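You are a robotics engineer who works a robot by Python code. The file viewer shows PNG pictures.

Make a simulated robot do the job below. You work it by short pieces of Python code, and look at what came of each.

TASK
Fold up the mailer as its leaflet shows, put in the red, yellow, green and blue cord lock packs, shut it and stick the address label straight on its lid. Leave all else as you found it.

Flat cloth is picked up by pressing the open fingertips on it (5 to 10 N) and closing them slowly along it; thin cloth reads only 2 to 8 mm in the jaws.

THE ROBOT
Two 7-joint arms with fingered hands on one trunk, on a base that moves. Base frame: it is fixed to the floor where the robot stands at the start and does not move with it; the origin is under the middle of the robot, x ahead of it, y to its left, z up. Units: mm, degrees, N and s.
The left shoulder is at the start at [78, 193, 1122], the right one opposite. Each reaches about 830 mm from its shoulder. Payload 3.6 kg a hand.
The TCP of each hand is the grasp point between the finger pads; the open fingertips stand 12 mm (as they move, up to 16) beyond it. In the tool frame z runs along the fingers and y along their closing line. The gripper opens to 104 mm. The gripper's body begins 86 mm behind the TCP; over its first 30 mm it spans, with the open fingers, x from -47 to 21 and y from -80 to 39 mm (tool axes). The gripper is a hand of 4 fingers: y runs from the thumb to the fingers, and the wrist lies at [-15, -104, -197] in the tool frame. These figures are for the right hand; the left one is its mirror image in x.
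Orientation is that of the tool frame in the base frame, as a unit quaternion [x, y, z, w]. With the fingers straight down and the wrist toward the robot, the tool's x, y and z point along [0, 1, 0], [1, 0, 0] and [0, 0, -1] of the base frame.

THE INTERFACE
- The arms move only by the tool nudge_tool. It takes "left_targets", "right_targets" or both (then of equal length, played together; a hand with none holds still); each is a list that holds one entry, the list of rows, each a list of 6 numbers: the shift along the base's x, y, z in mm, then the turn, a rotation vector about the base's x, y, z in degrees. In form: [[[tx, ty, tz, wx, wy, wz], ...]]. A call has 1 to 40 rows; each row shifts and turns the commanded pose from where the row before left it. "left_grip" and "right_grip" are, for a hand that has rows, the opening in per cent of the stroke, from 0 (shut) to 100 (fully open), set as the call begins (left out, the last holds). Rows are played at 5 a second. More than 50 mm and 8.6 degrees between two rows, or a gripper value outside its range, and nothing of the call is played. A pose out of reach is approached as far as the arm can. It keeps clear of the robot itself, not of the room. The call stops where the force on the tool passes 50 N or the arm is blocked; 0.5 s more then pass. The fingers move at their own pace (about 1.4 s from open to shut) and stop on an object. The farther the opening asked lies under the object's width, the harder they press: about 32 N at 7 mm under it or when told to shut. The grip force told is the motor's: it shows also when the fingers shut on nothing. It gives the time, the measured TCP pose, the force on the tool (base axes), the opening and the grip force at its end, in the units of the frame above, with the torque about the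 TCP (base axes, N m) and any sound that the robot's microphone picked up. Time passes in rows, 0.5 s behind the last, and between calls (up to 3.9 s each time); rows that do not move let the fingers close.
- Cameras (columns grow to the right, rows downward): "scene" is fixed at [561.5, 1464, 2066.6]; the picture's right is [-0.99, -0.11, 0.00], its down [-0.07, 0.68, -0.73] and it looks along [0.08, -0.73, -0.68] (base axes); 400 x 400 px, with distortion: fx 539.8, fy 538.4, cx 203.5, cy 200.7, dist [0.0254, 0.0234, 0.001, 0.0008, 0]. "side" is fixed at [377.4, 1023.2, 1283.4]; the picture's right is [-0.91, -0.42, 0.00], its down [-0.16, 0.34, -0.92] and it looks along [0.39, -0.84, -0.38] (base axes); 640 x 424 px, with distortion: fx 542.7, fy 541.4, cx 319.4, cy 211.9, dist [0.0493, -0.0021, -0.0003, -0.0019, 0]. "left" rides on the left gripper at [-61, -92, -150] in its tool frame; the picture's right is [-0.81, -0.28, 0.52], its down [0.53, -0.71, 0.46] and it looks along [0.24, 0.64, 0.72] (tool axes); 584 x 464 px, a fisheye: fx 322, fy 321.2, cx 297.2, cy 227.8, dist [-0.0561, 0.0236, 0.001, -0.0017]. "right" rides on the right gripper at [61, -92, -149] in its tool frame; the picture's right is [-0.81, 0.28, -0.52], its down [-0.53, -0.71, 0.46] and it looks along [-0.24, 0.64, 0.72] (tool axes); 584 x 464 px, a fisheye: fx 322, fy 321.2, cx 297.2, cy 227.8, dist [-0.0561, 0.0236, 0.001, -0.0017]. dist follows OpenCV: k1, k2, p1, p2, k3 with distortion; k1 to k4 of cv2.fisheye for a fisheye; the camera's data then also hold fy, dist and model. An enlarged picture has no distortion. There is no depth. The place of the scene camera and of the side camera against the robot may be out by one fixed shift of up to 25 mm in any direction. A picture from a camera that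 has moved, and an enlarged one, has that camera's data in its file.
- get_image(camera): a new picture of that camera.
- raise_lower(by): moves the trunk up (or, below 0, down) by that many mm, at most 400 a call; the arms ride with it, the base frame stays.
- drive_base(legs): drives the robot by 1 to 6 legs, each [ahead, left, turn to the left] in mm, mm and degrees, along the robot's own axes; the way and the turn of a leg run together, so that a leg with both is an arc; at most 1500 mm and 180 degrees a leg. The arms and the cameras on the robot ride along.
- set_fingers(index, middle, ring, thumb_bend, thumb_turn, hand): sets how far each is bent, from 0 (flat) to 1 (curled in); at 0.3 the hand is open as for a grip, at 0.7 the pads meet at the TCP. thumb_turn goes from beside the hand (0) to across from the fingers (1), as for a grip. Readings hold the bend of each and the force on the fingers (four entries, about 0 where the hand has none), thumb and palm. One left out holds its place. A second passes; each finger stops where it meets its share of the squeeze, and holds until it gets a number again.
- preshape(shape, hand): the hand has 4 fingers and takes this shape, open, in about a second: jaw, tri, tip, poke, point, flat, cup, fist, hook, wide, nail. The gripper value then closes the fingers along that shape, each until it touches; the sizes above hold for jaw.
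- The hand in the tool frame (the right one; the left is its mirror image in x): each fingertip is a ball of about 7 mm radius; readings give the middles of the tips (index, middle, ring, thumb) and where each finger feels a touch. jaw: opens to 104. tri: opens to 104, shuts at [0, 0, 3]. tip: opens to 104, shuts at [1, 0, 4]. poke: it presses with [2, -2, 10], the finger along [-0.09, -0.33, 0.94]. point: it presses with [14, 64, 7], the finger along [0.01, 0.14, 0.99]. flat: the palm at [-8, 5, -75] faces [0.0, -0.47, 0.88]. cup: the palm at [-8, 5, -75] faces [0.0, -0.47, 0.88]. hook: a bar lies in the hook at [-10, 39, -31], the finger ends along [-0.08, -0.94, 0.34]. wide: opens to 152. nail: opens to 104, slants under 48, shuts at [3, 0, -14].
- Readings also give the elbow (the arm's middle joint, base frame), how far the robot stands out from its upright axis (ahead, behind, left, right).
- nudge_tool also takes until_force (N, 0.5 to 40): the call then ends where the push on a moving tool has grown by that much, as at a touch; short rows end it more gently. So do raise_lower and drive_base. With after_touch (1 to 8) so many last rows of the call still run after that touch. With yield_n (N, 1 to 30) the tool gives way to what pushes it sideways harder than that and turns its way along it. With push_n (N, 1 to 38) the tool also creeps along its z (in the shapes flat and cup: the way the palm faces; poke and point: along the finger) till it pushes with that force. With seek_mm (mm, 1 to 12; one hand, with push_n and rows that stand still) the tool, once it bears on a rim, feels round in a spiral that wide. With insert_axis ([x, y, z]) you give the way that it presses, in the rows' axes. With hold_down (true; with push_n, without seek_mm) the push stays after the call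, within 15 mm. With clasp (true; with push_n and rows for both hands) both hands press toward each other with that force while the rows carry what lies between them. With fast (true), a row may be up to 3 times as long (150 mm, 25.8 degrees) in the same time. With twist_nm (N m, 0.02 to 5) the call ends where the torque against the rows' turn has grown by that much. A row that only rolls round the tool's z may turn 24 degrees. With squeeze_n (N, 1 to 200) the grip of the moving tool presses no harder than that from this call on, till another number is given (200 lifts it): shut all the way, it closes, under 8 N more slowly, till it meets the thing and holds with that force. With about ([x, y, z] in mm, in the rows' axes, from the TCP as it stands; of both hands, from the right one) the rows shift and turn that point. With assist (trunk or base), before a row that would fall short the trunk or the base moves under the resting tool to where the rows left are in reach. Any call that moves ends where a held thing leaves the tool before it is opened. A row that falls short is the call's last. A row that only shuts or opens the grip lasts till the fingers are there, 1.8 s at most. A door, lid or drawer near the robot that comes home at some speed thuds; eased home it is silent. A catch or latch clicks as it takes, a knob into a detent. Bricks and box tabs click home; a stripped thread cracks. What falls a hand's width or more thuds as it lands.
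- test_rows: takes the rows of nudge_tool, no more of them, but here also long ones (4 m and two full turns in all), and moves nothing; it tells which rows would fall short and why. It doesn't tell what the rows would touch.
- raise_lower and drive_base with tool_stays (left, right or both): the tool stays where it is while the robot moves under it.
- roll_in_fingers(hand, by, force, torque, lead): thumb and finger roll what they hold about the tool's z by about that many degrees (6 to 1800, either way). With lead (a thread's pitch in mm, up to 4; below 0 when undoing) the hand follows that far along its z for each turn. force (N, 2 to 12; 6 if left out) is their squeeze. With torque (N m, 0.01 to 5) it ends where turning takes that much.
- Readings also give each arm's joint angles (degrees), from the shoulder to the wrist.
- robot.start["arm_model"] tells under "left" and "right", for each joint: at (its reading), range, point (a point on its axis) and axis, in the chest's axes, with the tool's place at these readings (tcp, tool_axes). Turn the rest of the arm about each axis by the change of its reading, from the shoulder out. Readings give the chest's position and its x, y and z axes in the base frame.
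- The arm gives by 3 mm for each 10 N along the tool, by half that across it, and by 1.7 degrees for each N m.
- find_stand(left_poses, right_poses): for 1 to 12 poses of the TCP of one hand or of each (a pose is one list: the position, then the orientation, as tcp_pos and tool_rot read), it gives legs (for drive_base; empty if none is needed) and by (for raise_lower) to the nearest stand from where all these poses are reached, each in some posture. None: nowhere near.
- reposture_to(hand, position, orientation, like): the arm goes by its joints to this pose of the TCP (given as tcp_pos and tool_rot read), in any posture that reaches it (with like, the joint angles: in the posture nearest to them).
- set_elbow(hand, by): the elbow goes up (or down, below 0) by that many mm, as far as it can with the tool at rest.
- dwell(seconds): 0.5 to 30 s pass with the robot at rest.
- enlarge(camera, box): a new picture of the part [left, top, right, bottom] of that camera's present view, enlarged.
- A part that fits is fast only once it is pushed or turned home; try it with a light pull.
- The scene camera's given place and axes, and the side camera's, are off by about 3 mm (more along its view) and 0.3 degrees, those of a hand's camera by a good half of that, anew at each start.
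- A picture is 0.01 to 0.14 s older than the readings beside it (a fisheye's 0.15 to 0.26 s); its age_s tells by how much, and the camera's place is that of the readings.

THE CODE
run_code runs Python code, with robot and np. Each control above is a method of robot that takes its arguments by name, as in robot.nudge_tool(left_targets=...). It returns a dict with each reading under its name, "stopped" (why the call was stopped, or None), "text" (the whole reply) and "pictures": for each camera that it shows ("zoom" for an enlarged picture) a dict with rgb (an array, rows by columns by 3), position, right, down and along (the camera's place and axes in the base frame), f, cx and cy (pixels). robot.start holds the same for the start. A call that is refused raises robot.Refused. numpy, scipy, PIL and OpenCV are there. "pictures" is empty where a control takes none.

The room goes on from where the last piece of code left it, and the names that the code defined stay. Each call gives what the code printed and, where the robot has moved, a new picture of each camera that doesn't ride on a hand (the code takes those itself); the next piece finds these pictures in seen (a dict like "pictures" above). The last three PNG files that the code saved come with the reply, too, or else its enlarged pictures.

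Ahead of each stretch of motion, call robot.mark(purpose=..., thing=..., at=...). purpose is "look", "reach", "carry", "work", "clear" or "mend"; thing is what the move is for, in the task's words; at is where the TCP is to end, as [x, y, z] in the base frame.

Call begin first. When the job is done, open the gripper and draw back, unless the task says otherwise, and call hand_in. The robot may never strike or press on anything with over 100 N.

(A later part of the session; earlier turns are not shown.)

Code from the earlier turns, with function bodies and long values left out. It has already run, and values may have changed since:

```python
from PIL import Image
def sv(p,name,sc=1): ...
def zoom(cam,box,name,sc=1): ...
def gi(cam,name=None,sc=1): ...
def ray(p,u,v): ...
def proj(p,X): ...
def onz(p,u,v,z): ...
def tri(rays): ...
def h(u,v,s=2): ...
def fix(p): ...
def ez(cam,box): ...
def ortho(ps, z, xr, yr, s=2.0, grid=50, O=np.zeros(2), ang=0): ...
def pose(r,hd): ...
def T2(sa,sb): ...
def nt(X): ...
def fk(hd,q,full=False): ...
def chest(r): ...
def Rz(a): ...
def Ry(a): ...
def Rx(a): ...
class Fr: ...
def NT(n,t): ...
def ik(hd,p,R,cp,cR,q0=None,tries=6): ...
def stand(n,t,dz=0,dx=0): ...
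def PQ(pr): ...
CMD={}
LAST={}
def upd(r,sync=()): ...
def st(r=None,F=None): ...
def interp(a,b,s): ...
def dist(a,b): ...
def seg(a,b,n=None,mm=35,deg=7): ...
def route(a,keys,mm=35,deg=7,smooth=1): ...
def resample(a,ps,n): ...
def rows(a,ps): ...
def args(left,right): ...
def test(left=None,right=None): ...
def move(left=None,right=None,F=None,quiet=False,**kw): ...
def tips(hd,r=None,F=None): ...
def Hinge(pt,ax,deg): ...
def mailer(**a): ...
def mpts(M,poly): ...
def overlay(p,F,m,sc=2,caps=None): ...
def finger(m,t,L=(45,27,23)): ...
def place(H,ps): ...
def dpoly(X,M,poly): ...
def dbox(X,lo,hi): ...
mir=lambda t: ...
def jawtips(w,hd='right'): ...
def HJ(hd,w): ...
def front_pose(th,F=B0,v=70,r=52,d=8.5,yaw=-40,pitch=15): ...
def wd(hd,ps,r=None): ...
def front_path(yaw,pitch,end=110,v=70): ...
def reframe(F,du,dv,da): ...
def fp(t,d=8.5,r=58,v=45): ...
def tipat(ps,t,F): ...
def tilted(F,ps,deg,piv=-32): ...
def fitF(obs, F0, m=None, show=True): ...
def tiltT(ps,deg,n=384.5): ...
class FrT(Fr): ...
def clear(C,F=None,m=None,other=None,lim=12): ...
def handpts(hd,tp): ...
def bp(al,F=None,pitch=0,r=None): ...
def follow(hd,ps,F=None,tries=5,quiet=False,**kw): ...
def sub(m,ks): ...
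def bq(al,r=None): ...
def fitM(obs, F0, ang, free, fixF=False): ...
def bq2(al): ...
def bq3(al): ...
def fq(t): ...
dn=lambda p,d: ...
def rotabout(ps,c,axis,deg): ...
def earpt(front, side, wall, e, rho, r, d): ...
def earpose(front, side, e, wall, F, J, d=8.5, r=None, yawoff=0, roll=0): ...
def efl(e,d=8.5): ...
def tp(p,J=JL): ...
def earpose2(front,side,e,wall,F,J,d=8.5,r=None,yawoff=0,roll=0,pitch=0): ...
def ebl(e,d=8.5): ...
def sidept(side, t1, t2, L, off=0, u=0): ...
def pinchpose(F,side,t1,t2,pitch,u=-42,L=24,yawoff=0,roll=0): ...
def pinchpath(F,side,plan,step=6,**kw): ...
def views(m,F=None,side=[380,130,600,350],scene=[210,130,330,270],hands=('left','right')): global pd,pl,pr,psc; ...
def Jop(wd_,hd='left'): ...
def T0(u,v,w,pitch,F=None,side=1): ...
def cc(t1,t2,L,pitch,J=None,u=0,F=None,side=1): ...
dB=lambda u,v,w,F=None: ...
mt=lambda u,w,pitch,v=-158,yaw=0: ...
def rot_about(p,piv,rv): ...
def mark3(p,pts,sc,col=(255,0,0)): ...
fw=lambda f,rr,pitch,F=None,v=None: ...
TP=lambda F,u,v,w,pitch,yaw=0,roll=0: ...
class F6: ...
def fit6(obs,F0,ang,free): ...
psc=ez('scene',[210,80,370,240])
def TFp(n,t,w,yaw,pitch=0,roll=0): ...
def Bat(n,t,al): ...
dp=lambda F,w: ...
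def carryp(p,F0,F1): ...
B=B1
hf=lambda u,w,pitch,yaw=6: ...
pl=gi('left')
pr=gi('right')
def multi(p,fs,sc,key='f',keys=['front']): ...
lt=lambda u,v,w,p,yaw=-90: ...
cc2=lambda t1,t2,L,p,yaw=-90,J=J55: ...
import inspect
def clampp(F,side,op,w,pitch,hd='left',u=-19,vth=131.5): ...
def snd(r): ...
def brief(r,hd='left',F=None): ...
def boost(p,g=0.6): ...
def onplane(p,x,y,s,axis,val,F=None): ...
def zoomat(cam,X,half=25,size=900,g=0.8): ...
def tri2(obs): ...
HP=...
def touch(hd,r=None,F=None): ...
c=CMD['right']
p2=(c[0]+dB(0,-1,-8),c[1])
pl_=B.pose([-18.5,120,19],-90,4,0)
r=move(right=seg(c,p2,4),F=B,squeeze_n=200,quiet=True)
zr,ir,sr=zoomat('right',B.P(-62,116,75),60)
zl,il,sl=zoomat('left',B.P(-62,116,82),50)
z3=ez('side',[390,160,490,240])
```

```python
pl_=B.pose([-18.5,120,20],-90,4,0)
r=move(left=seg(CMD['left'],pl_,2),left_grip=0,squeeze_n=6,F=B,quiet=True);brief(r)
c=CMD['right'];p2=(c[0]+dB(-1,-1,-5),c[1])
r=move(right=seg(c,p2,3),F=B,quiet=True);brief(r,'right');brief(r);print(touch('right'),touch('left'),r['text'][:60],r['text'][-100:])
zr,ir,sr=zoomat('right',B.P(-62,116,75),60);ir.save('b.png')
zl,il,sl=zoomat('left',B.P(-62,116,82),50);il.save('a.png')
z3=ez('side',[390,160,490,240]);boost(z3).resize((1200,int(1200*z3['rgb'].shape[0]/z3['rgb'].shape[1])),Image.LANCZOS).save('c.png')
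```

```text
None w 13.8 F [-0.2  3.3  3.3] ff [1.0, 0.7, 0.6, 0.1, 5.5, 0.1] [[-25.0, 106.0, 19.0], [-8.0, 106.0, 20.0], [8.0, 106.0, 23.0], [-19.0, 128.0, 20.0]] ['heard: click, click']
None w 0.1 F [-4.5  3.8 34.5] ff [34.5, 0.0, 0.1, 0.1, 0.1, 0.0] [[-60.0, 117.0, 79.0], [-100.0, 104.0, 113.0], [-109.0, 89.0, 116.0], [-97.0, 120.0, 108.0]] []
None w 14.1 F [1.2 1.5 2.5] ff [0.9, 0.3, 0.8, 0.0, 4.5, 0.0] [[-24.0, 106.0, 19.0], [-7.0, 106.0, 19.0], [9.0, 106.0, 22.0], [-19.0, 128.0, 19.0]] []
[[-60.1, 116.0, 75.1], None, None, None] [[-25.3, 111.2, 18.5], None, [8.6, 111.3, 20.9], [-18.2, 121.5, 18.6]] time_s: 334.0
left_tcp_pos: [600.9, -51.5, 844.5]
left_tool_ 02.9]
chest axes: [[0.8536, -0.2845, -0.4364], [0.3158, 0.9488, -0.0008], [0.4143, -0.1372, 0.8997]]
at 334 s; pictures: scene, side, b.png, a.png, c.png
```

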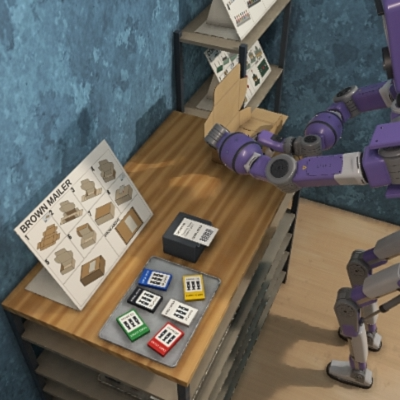

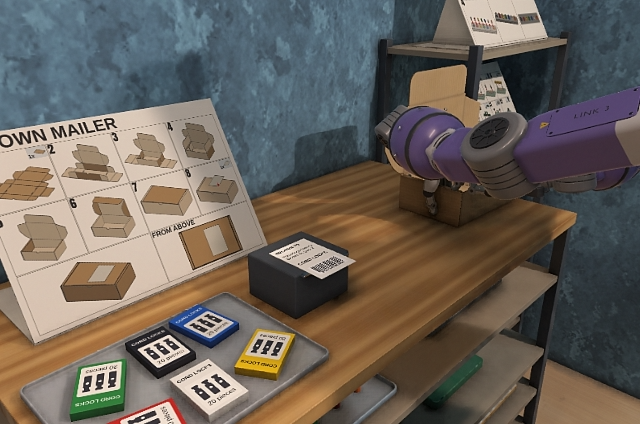

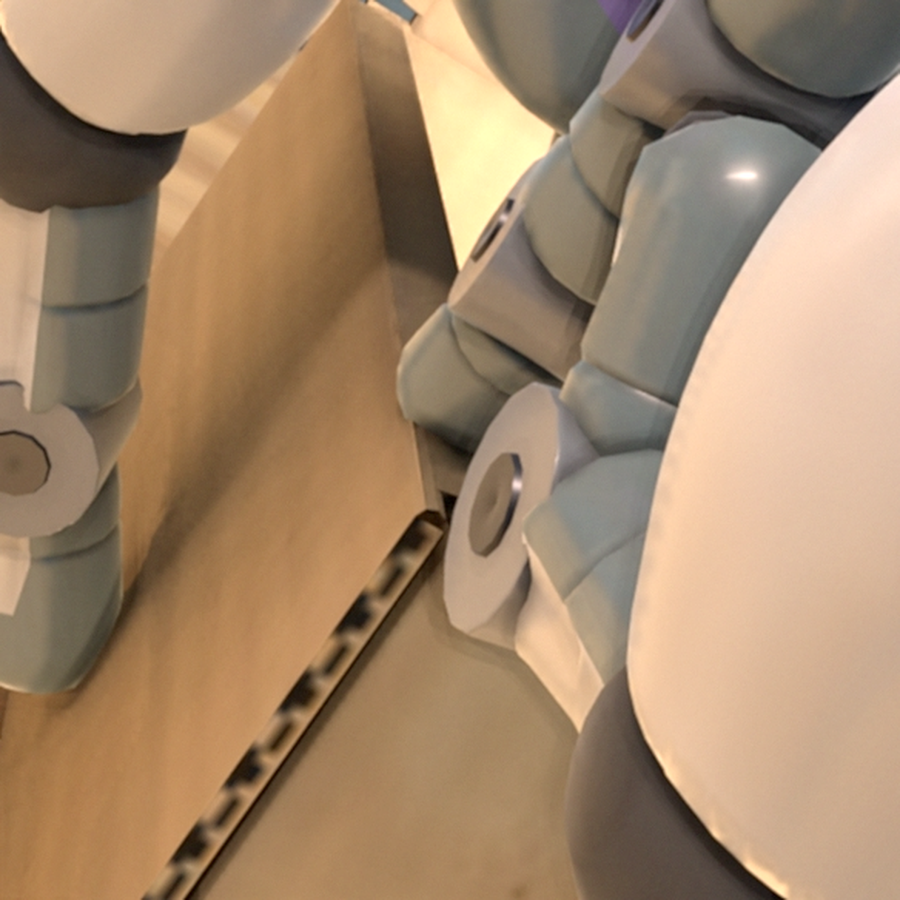

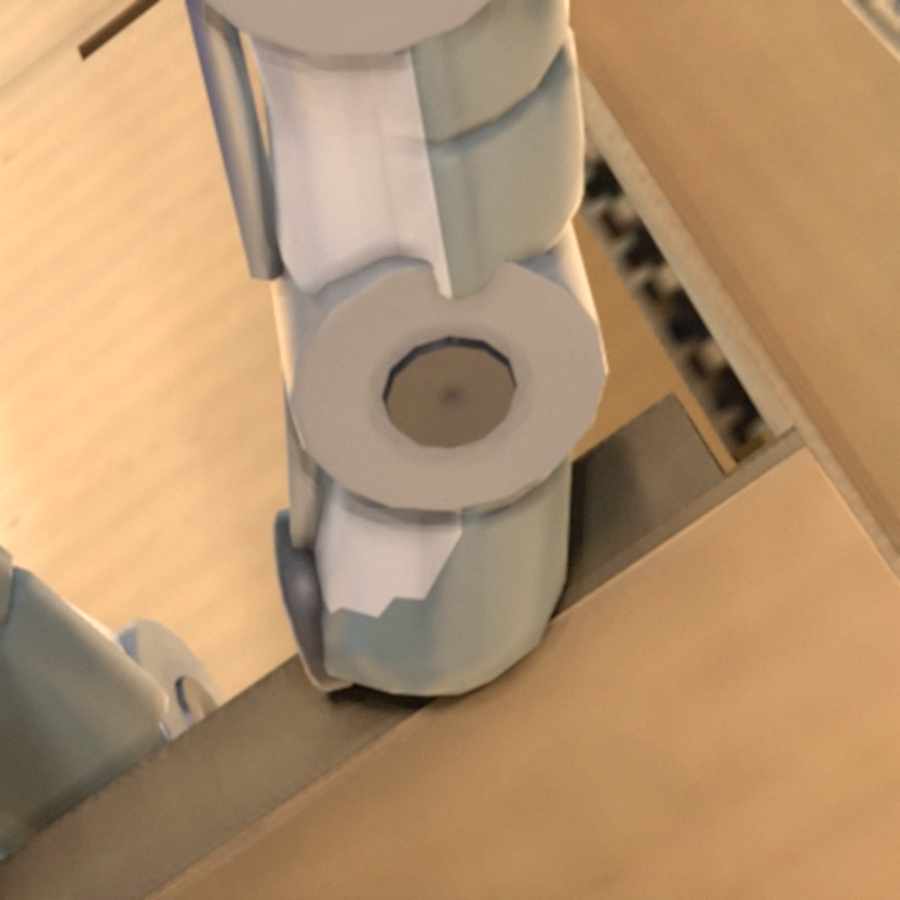

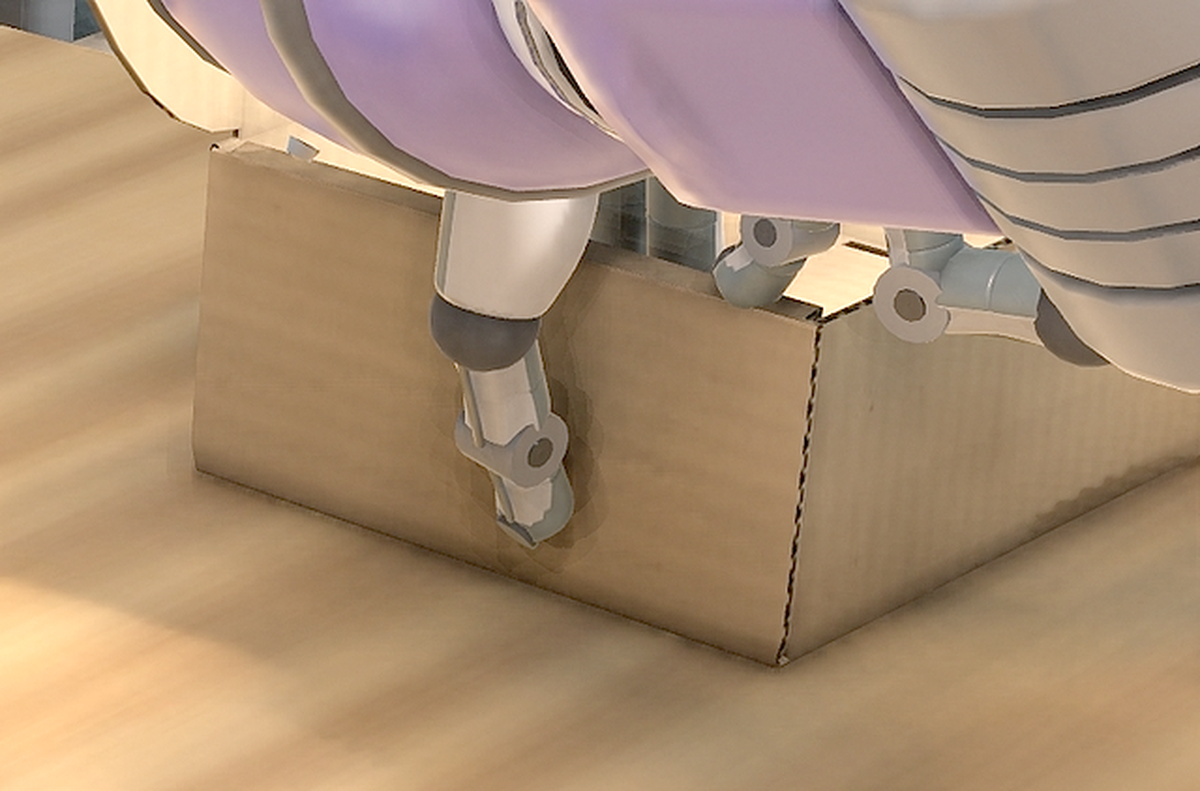

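```python
c=CMD['right'];m_=pose(LAST['r'],'right')
up=(m_[0]+dB(-8,-6,35),c[1])
robot.mark(purpose='clear',thing='mailer left side wall',at=list(map(float,up[0])))
r=move(right=[(c[0]+dB(0,0,12),c[1]),(m_[0]+dB(-2,-1,15),c[1]),up],F=B,quiet=True);brief(r);brief(r,'right')
A=dict(f=89,b=89,dL=-5.8,ebL=90,efL=90,ebR=8,sL=90,iL=180)
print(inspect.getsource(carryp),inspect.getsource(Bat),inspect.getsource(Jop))
B1=Bat(480,65,-3)
pL=B.pose([-18.5,120,21.5],-90,4,0)
slide=seg(pL,carryp(pL,B,B1),8)
print(robot.test_rows(**args([pL]+slide,None)[0])['text'][:200])
views(mailer(**A),B,scene=[200,70,330,200],side=[380,50,600,270])
```

```text
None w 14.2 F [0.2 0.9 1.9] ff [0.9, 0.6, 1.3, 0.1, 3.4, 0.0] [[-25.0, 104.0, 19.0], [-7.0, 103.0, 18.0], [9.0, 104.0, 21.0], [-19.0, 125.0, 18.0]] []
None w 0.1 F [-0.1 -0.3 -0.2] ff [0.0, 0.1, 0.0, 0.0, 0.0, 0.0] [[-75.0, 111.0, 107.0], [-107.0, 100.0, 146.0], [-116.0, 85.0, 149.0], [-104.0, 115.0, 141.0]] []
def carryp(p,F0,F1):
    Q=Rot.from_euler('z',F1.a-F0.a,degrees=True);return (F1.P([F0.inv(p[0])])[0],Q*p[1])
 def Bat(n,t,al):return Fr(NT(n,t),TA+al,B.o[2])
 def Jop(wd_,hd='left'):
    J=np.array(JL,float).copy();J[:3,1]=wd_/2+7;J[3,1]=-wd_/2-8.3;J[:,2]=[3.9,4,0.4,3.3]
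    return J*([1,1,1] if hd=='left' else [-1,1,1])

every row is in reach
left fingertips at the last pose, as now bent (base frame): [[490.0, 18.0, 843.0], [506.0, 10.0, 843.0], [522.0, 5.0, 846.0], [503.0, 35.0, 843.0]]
at 336 s; pictures: scene, side, a.png, b.png, c.png
```

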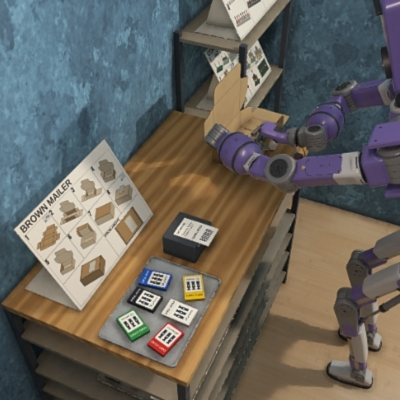

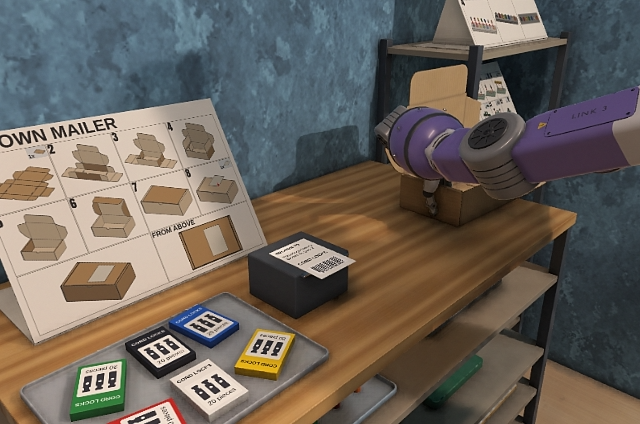

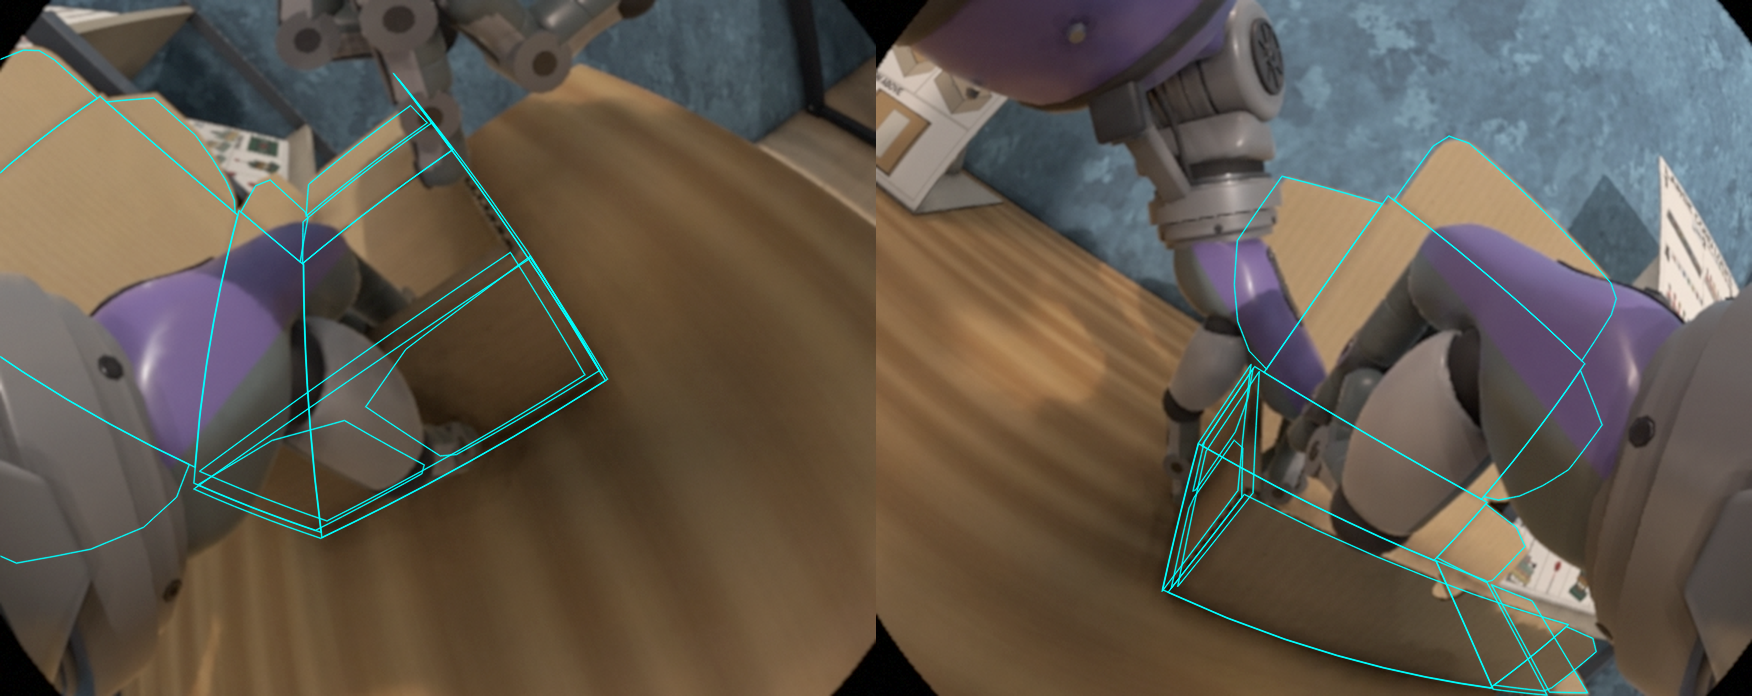

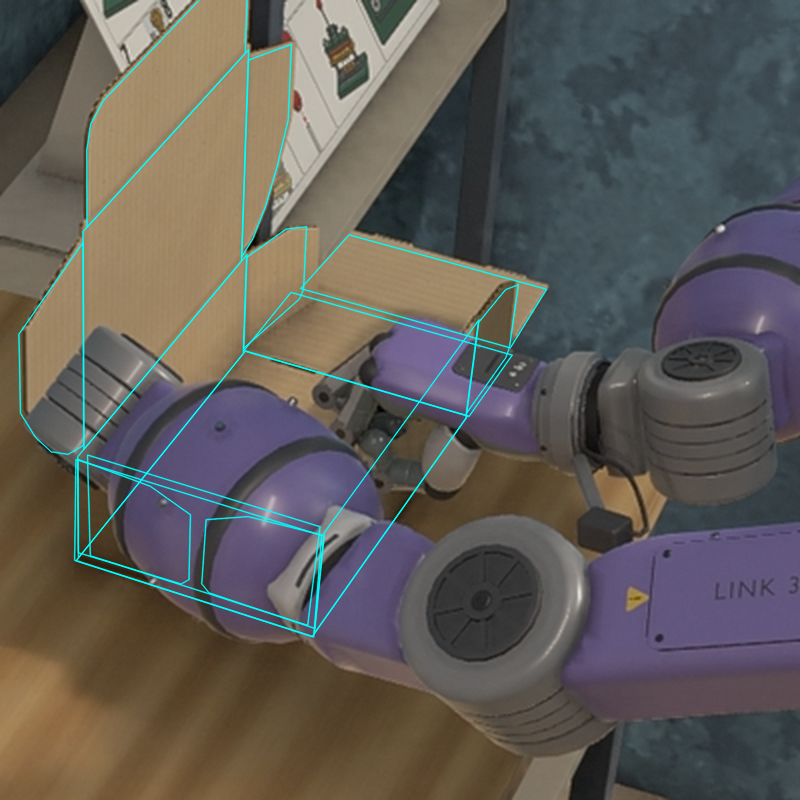

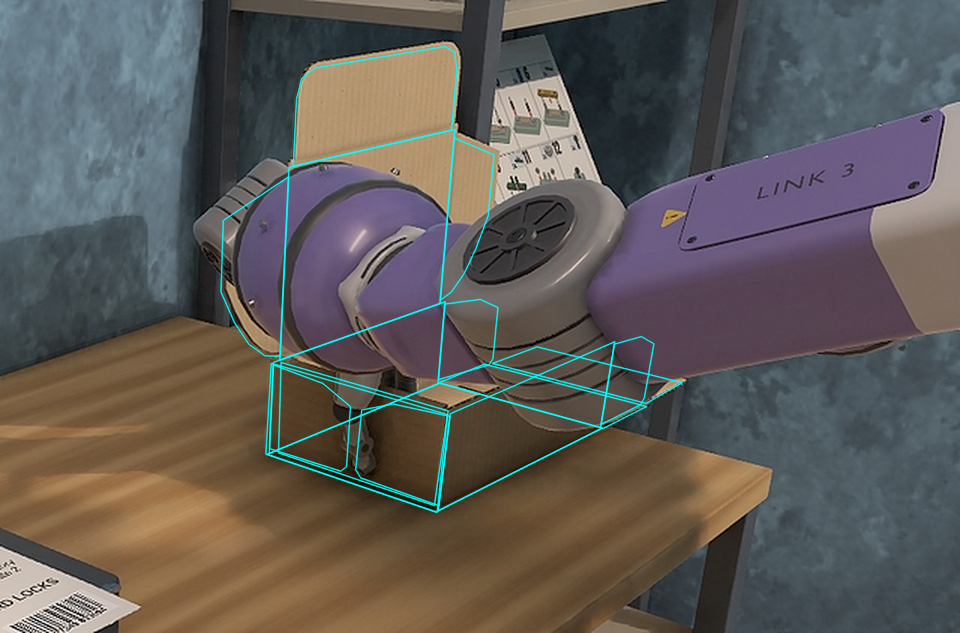

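```python
N=12
ss=[(1-np.cos(np.pi*(i+1)/N))/2 for i in range(N)]
sB=[np.clip((s-0.12)/0.88,0,1) for s in ss]
Fs=[Fr(B.o[:2]+(B1.o[:2]-B.o[:2])*s,B.a+(B1.a-B.a)*s,B.o[2]) for s in sB]
Ls=[carryp(pL,B,F) for F in Fs]
endR=B1.pose([0,-245,75],10,0,0)
Rs=route(CMD['right'],[B.pose([-100,20,135],0,18,0),B1.pose([-10,-130,125],5,3,0),endR],mm=38,deg=7)
Rs=resample(CMD['right'],Rs,N)
mm_=mailer(**A)
for F,pl_,pr_ in zip(Fs,Ls,Rs): print(clear(place(HP,pr_),F,mm_,place(handpts('left',r['left_fingertips']),pl_),lim=15))
rr=robot.test_rows(**args(Ls,Rs)[0]);print(rr['text'][:200],wd('right',Rs))
```

```text
['OTHER:indexD 31']
[]
[]
[]
[]
[]
[]
[]
[]
[]
[]
[]
every row is in reach
left fingertips at the last pose, as now bent (base frame): [[490.0, 18.0, 843.0], [506.0, 10.0, 843.0], [522.0, 6.0, 846.0], [503.0, 35.0, 843.0]]
right fingertips at the last p [324, 309, 298, 292, 289, 291, 297, 307, 320, 334, 351, 368]
at 336 s; pictures: scene, side
```

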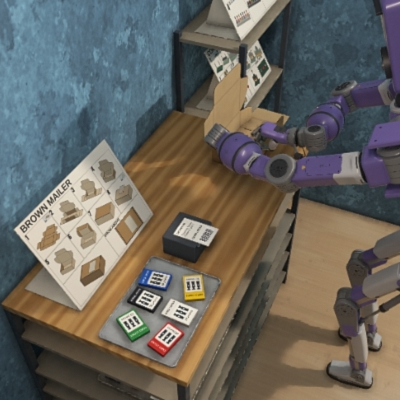

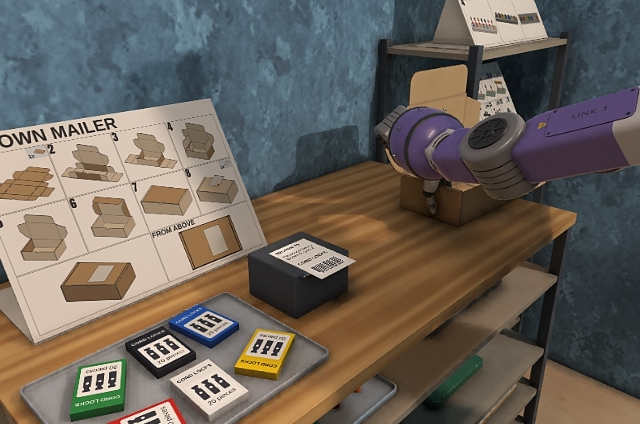

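```python
robot.mark(purpose='carry',thing='mailer',at=list(map(float,Ls[-1][0])))
r=move(left=Ls,right=Rs,left_grip=0,squeeze_n=24,F=B1,quiet=True);brief(r,F=B1)
if r['stopped'] is None:
    r=robot.preshape(shape='wide',hand='right');LAST['r']=r
    B=B1
    print(r['right_fingertips'],r['right_gripper_width'])
st(F=B1)
views(mailer(**A),B1,scene=[200,70,350,220],side=[380,50,620,290])
```

```text
None w 11.3 F [0.6 0.1 0.5] ff [13.5, 4.3, 1.2, 0.0, 19.3, 0.1] [[-25.0, 103.0, 18.0], [-7.0, 105.0, 19.0], [10.0, 106.0, 22.0], [-20.0, 123.0, 19.0]] []
[[5.1, 80.4, -11.6], [-10.9, 77.7, -11.4], [-28.6, 75.3, -11.4], [-1.5, -80.5, -11.7]] 145.9
stopped: None | t 340.2 | sound None
left pos [-18.2 119.9  20.5] err [ 0.3 -0.2 -1. ] rot err [-0.2  0.2 -0. ] F [-0.4  0.4  0.3] w 11.8 wide
    q [74.0, 31.8, -58.4, 92.0, 85.5, -67.5, -49.0] ff [13.1, 4.7, 1.3, 0.0, 19.3, 0.0]
right pos [  -1.1 -244.5   72.3] err [-0.8  0.9 -2.7] rot err [ 0.2 -0.1 -0.6] F [ 1.2 -0.2  0.6] w 145.9 wide
    q [77.6, 84.3, -68.5, 116.3, 57.4, -44.4, 37.1] ff [0.0, 0.0, 0.1, 0.0, 0.1, 0.1]
at 340 s; pictures: scene, side, a.png, b.png, c.png
```

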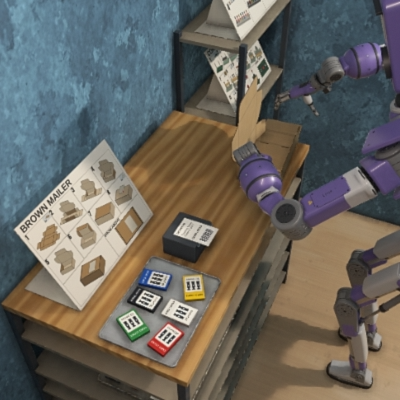

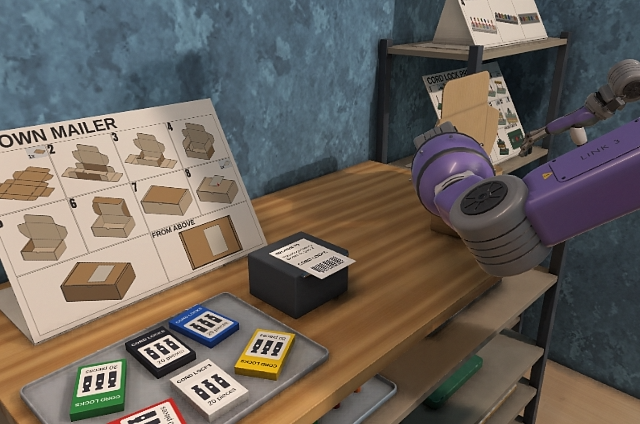

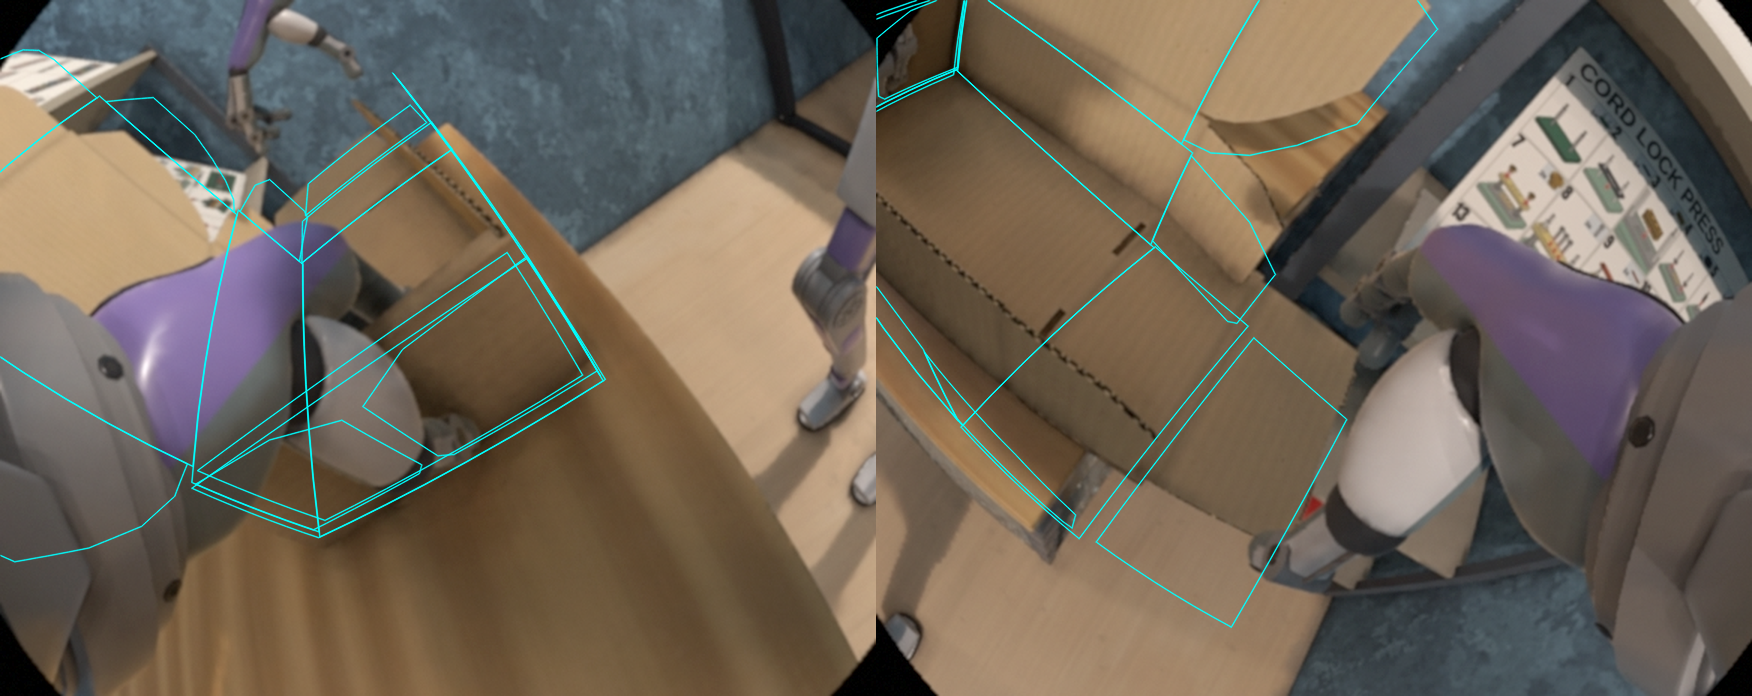

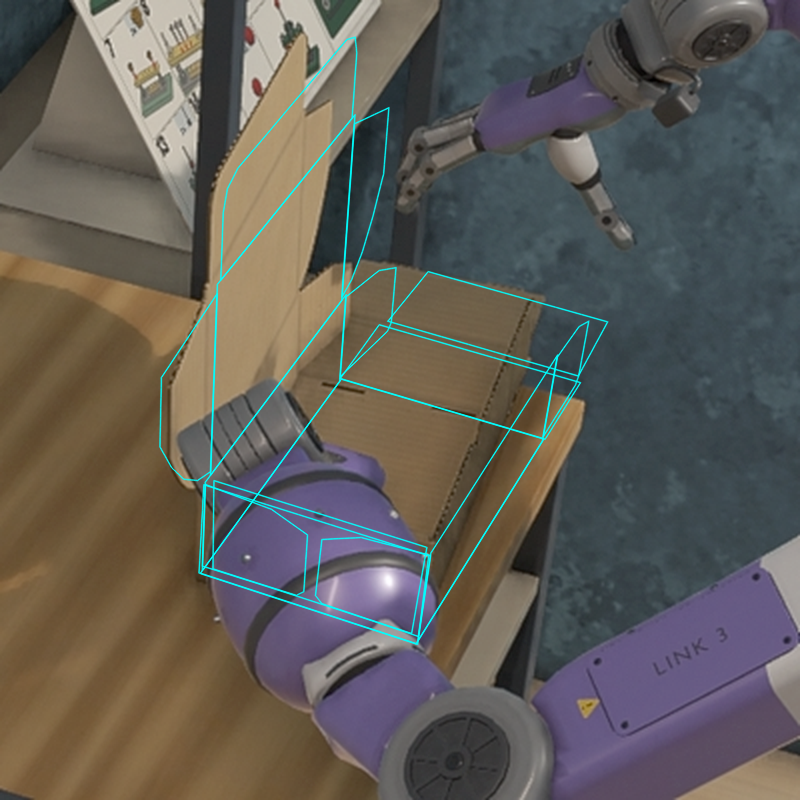

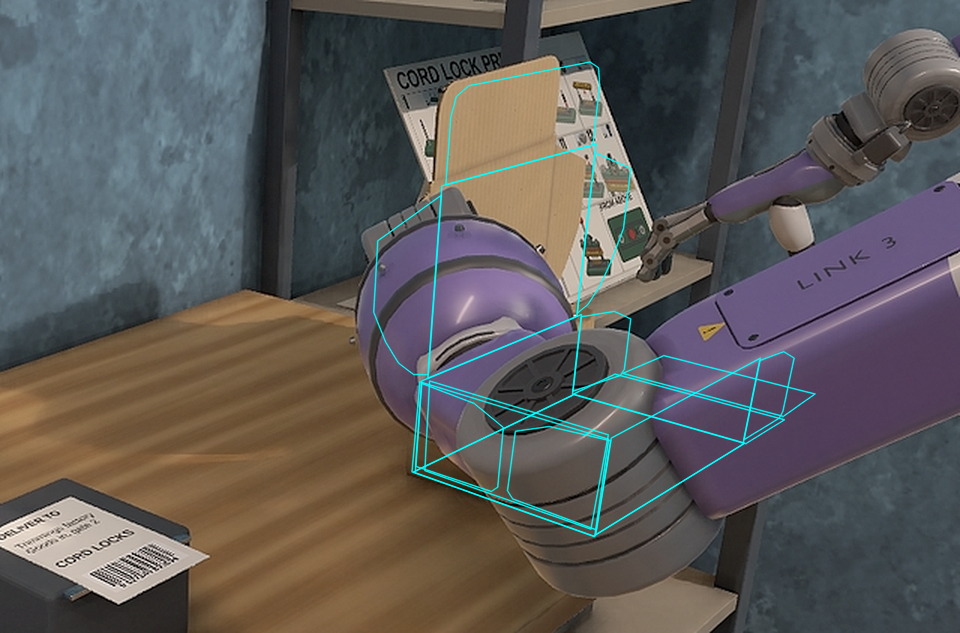

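```python
boost(pr,0.8).resize((1168,928),Image.LANCZOS).save('a.png');boost(pl,0.8).resize((1168,928),Image.LANCZOS).save('b.png');boost(psc,0.8).resize((1200,1200),Image.LANCZOS).save('c.png');print(psc['rgb'].shape)
```

```text
(400, 400, 3)
at 340 s; pictures: a.png, b.png, c.png
```

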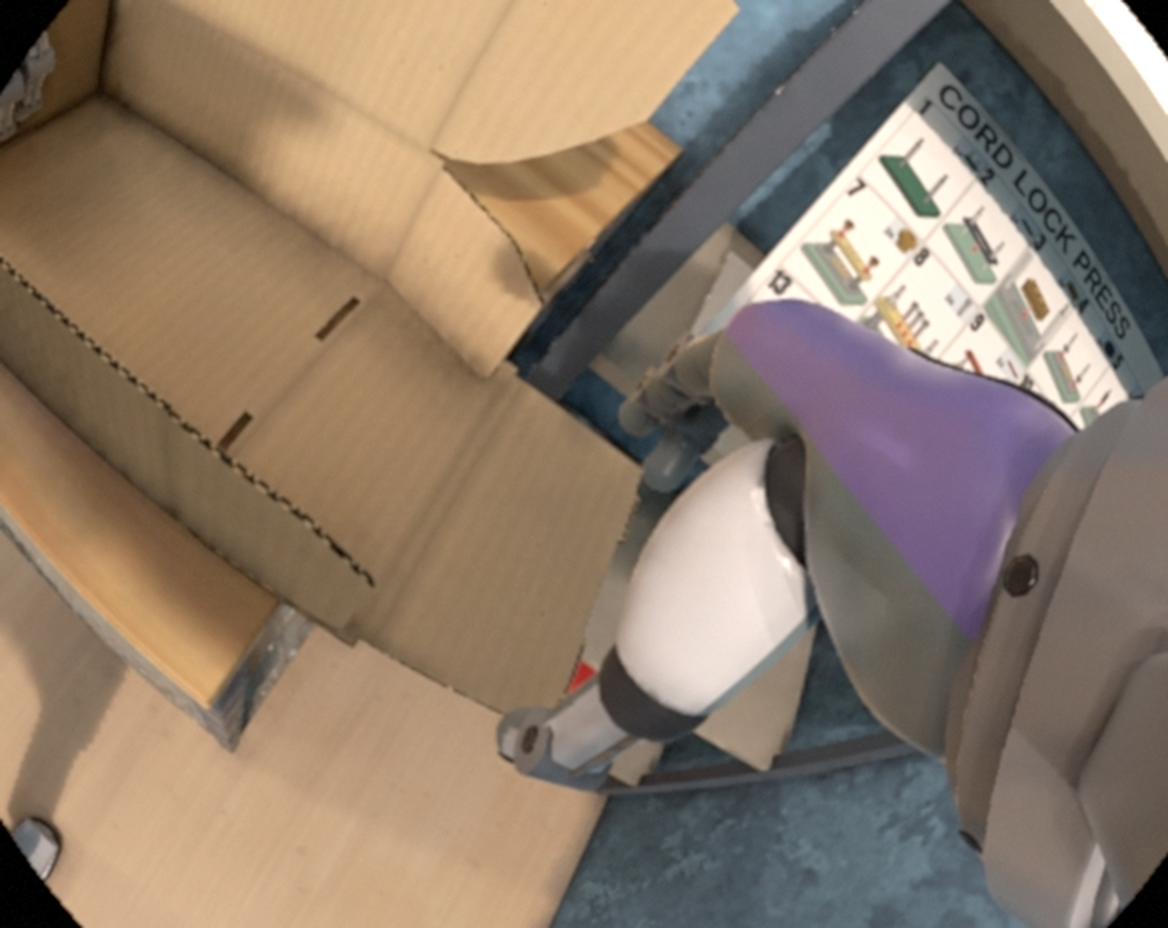

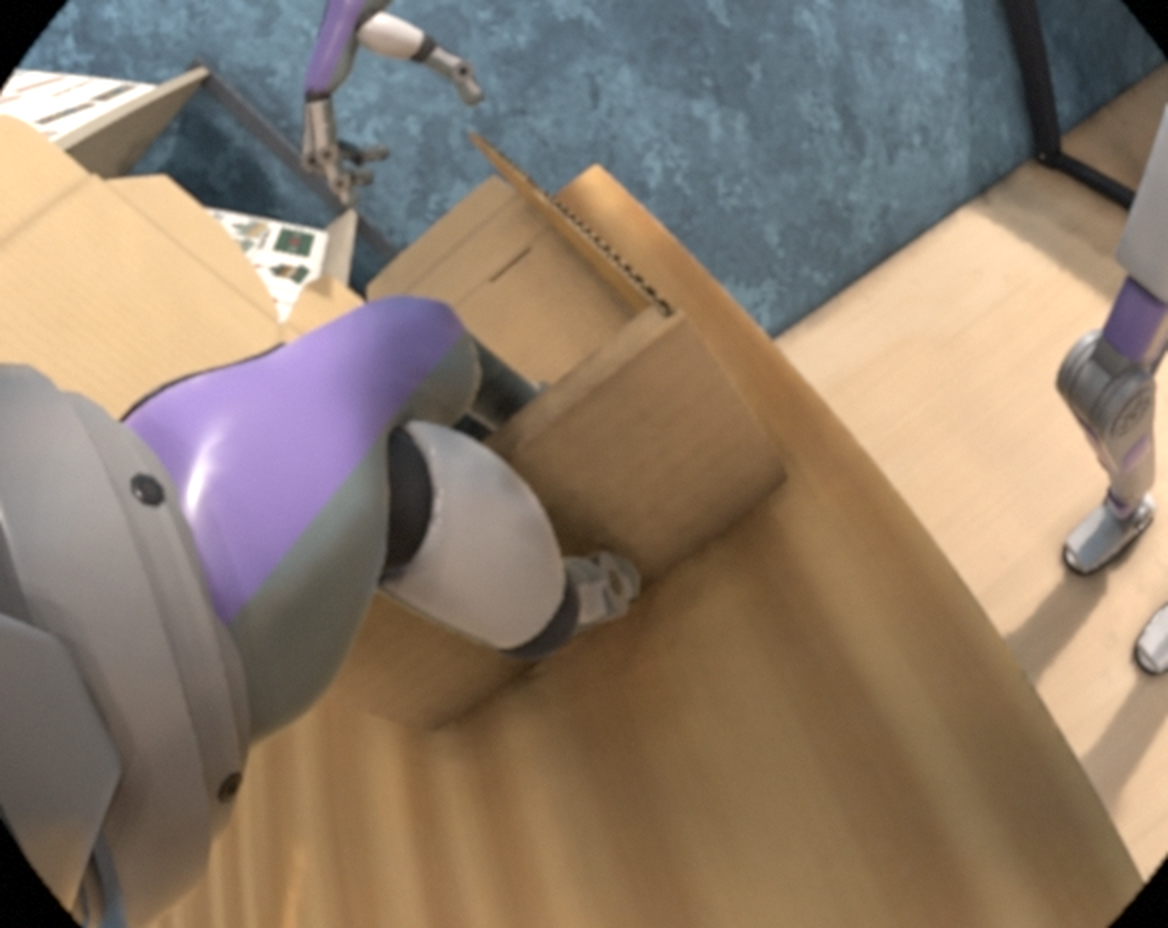

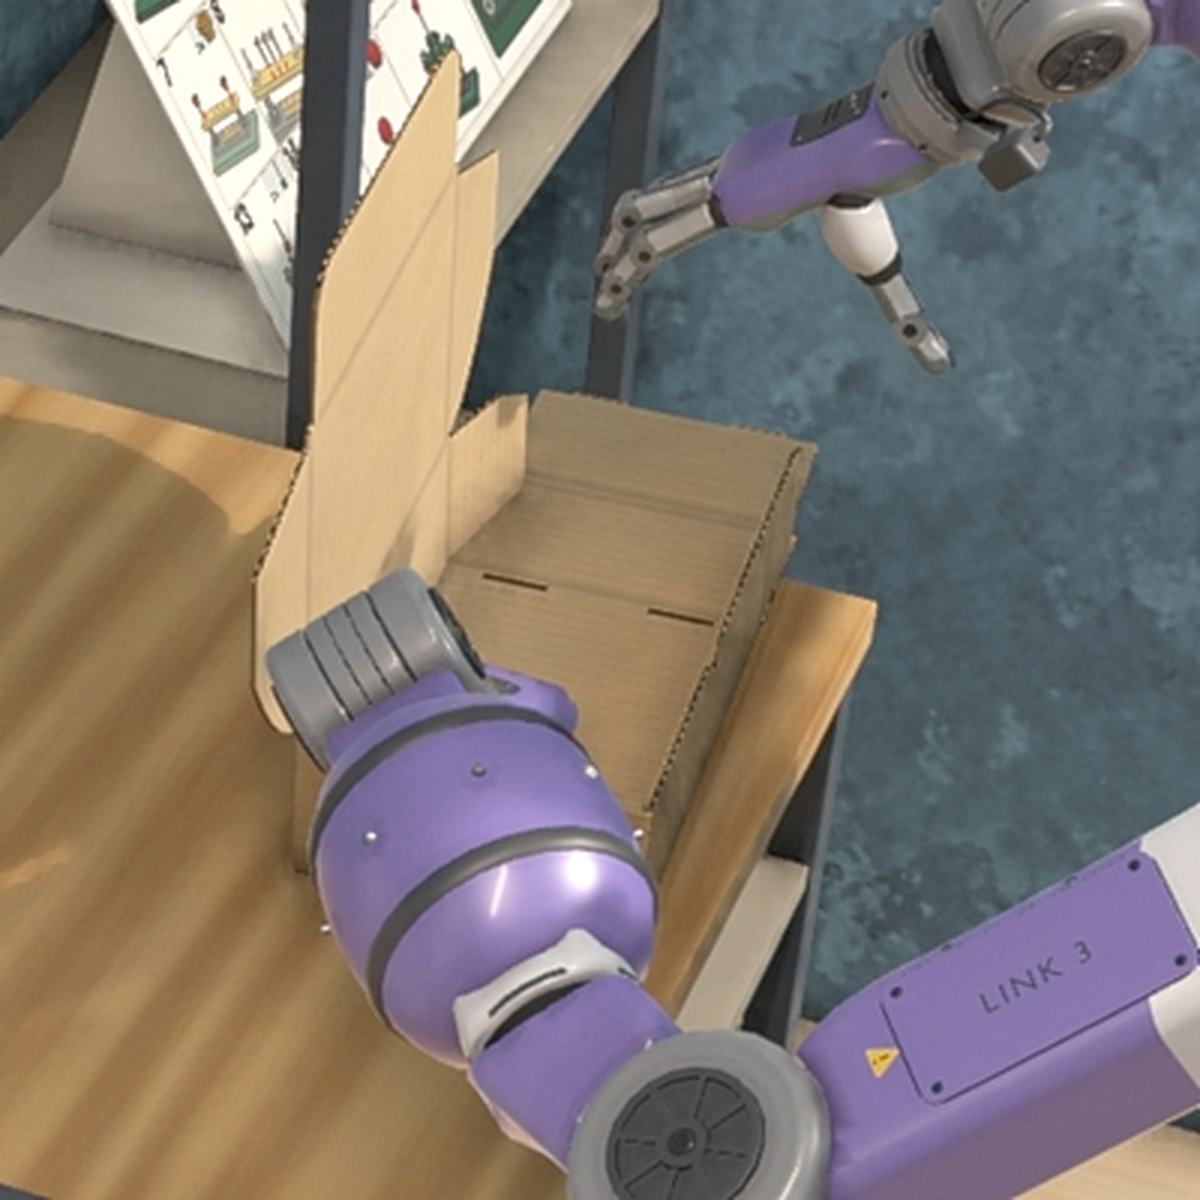

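```python
obs=[(pr,356,300,2,'base',(56,-115)),(pr,320,337,2,'base',(25,-115)),(pr,248,415,2,'base',(-25,-115)),(pr,642,465,2,'iR',(71,-278)),(pr,372,583,2,'efR',(-134,-192)),(pr,541,301,2,'ebR',(134,-192)),(pr,738,8,2,'dR',(271,-177)),
(psc,484,575,3,'base',(56,-115)),(psc,546,588,3,'base',(25,-115)),(psc,649,610,3,'base',(-25,-115)),(psc,818,445,3,'iR',(-71,-278)),(psc,542,391,3,'iR',(71,-278)),(psc,799,449,3,'efR',(-134,-192)),(psc,526,395,3,'ebR',(134,-192)),(psc,498,152,3,'dR',(271,-177)),
(pl,492,281,2,'base',(-25,-115)),(pl,529,249,2,'base',(-56,-115)),(pl,473,134,2,'efR',(-134,-192)),(pl,682,312,2,'sL',(-78,197)),(pl,787,478,2,'sL',(-78,122))]
B,A=fitM(obs,B1,A,['f','b','ebR','sR'])
views(mailer(**A),B,scene=[200,70,350,220],side=[380,50,620,290])
```

```text
frame n,t [494.7  65. ] ang 4.5 {'f': 91.1, 'b': 88.9, 'dL': -5.8, 'ebL': 90.0, 'efL': 90.0, 'ebR': 15.0, 'sL': 90.0, 'iL': 180.0, 'sR': 0.5} res [0.7 0.8 1.  3.7 2.2 3.2 1.3 3.  3.1 2.8 0.9 1.1 1.6 0.9 1.3 1.8 1.5 3.9 1.6 2.1]
at 340 s; pictures: a.png, b.png, c.png
```

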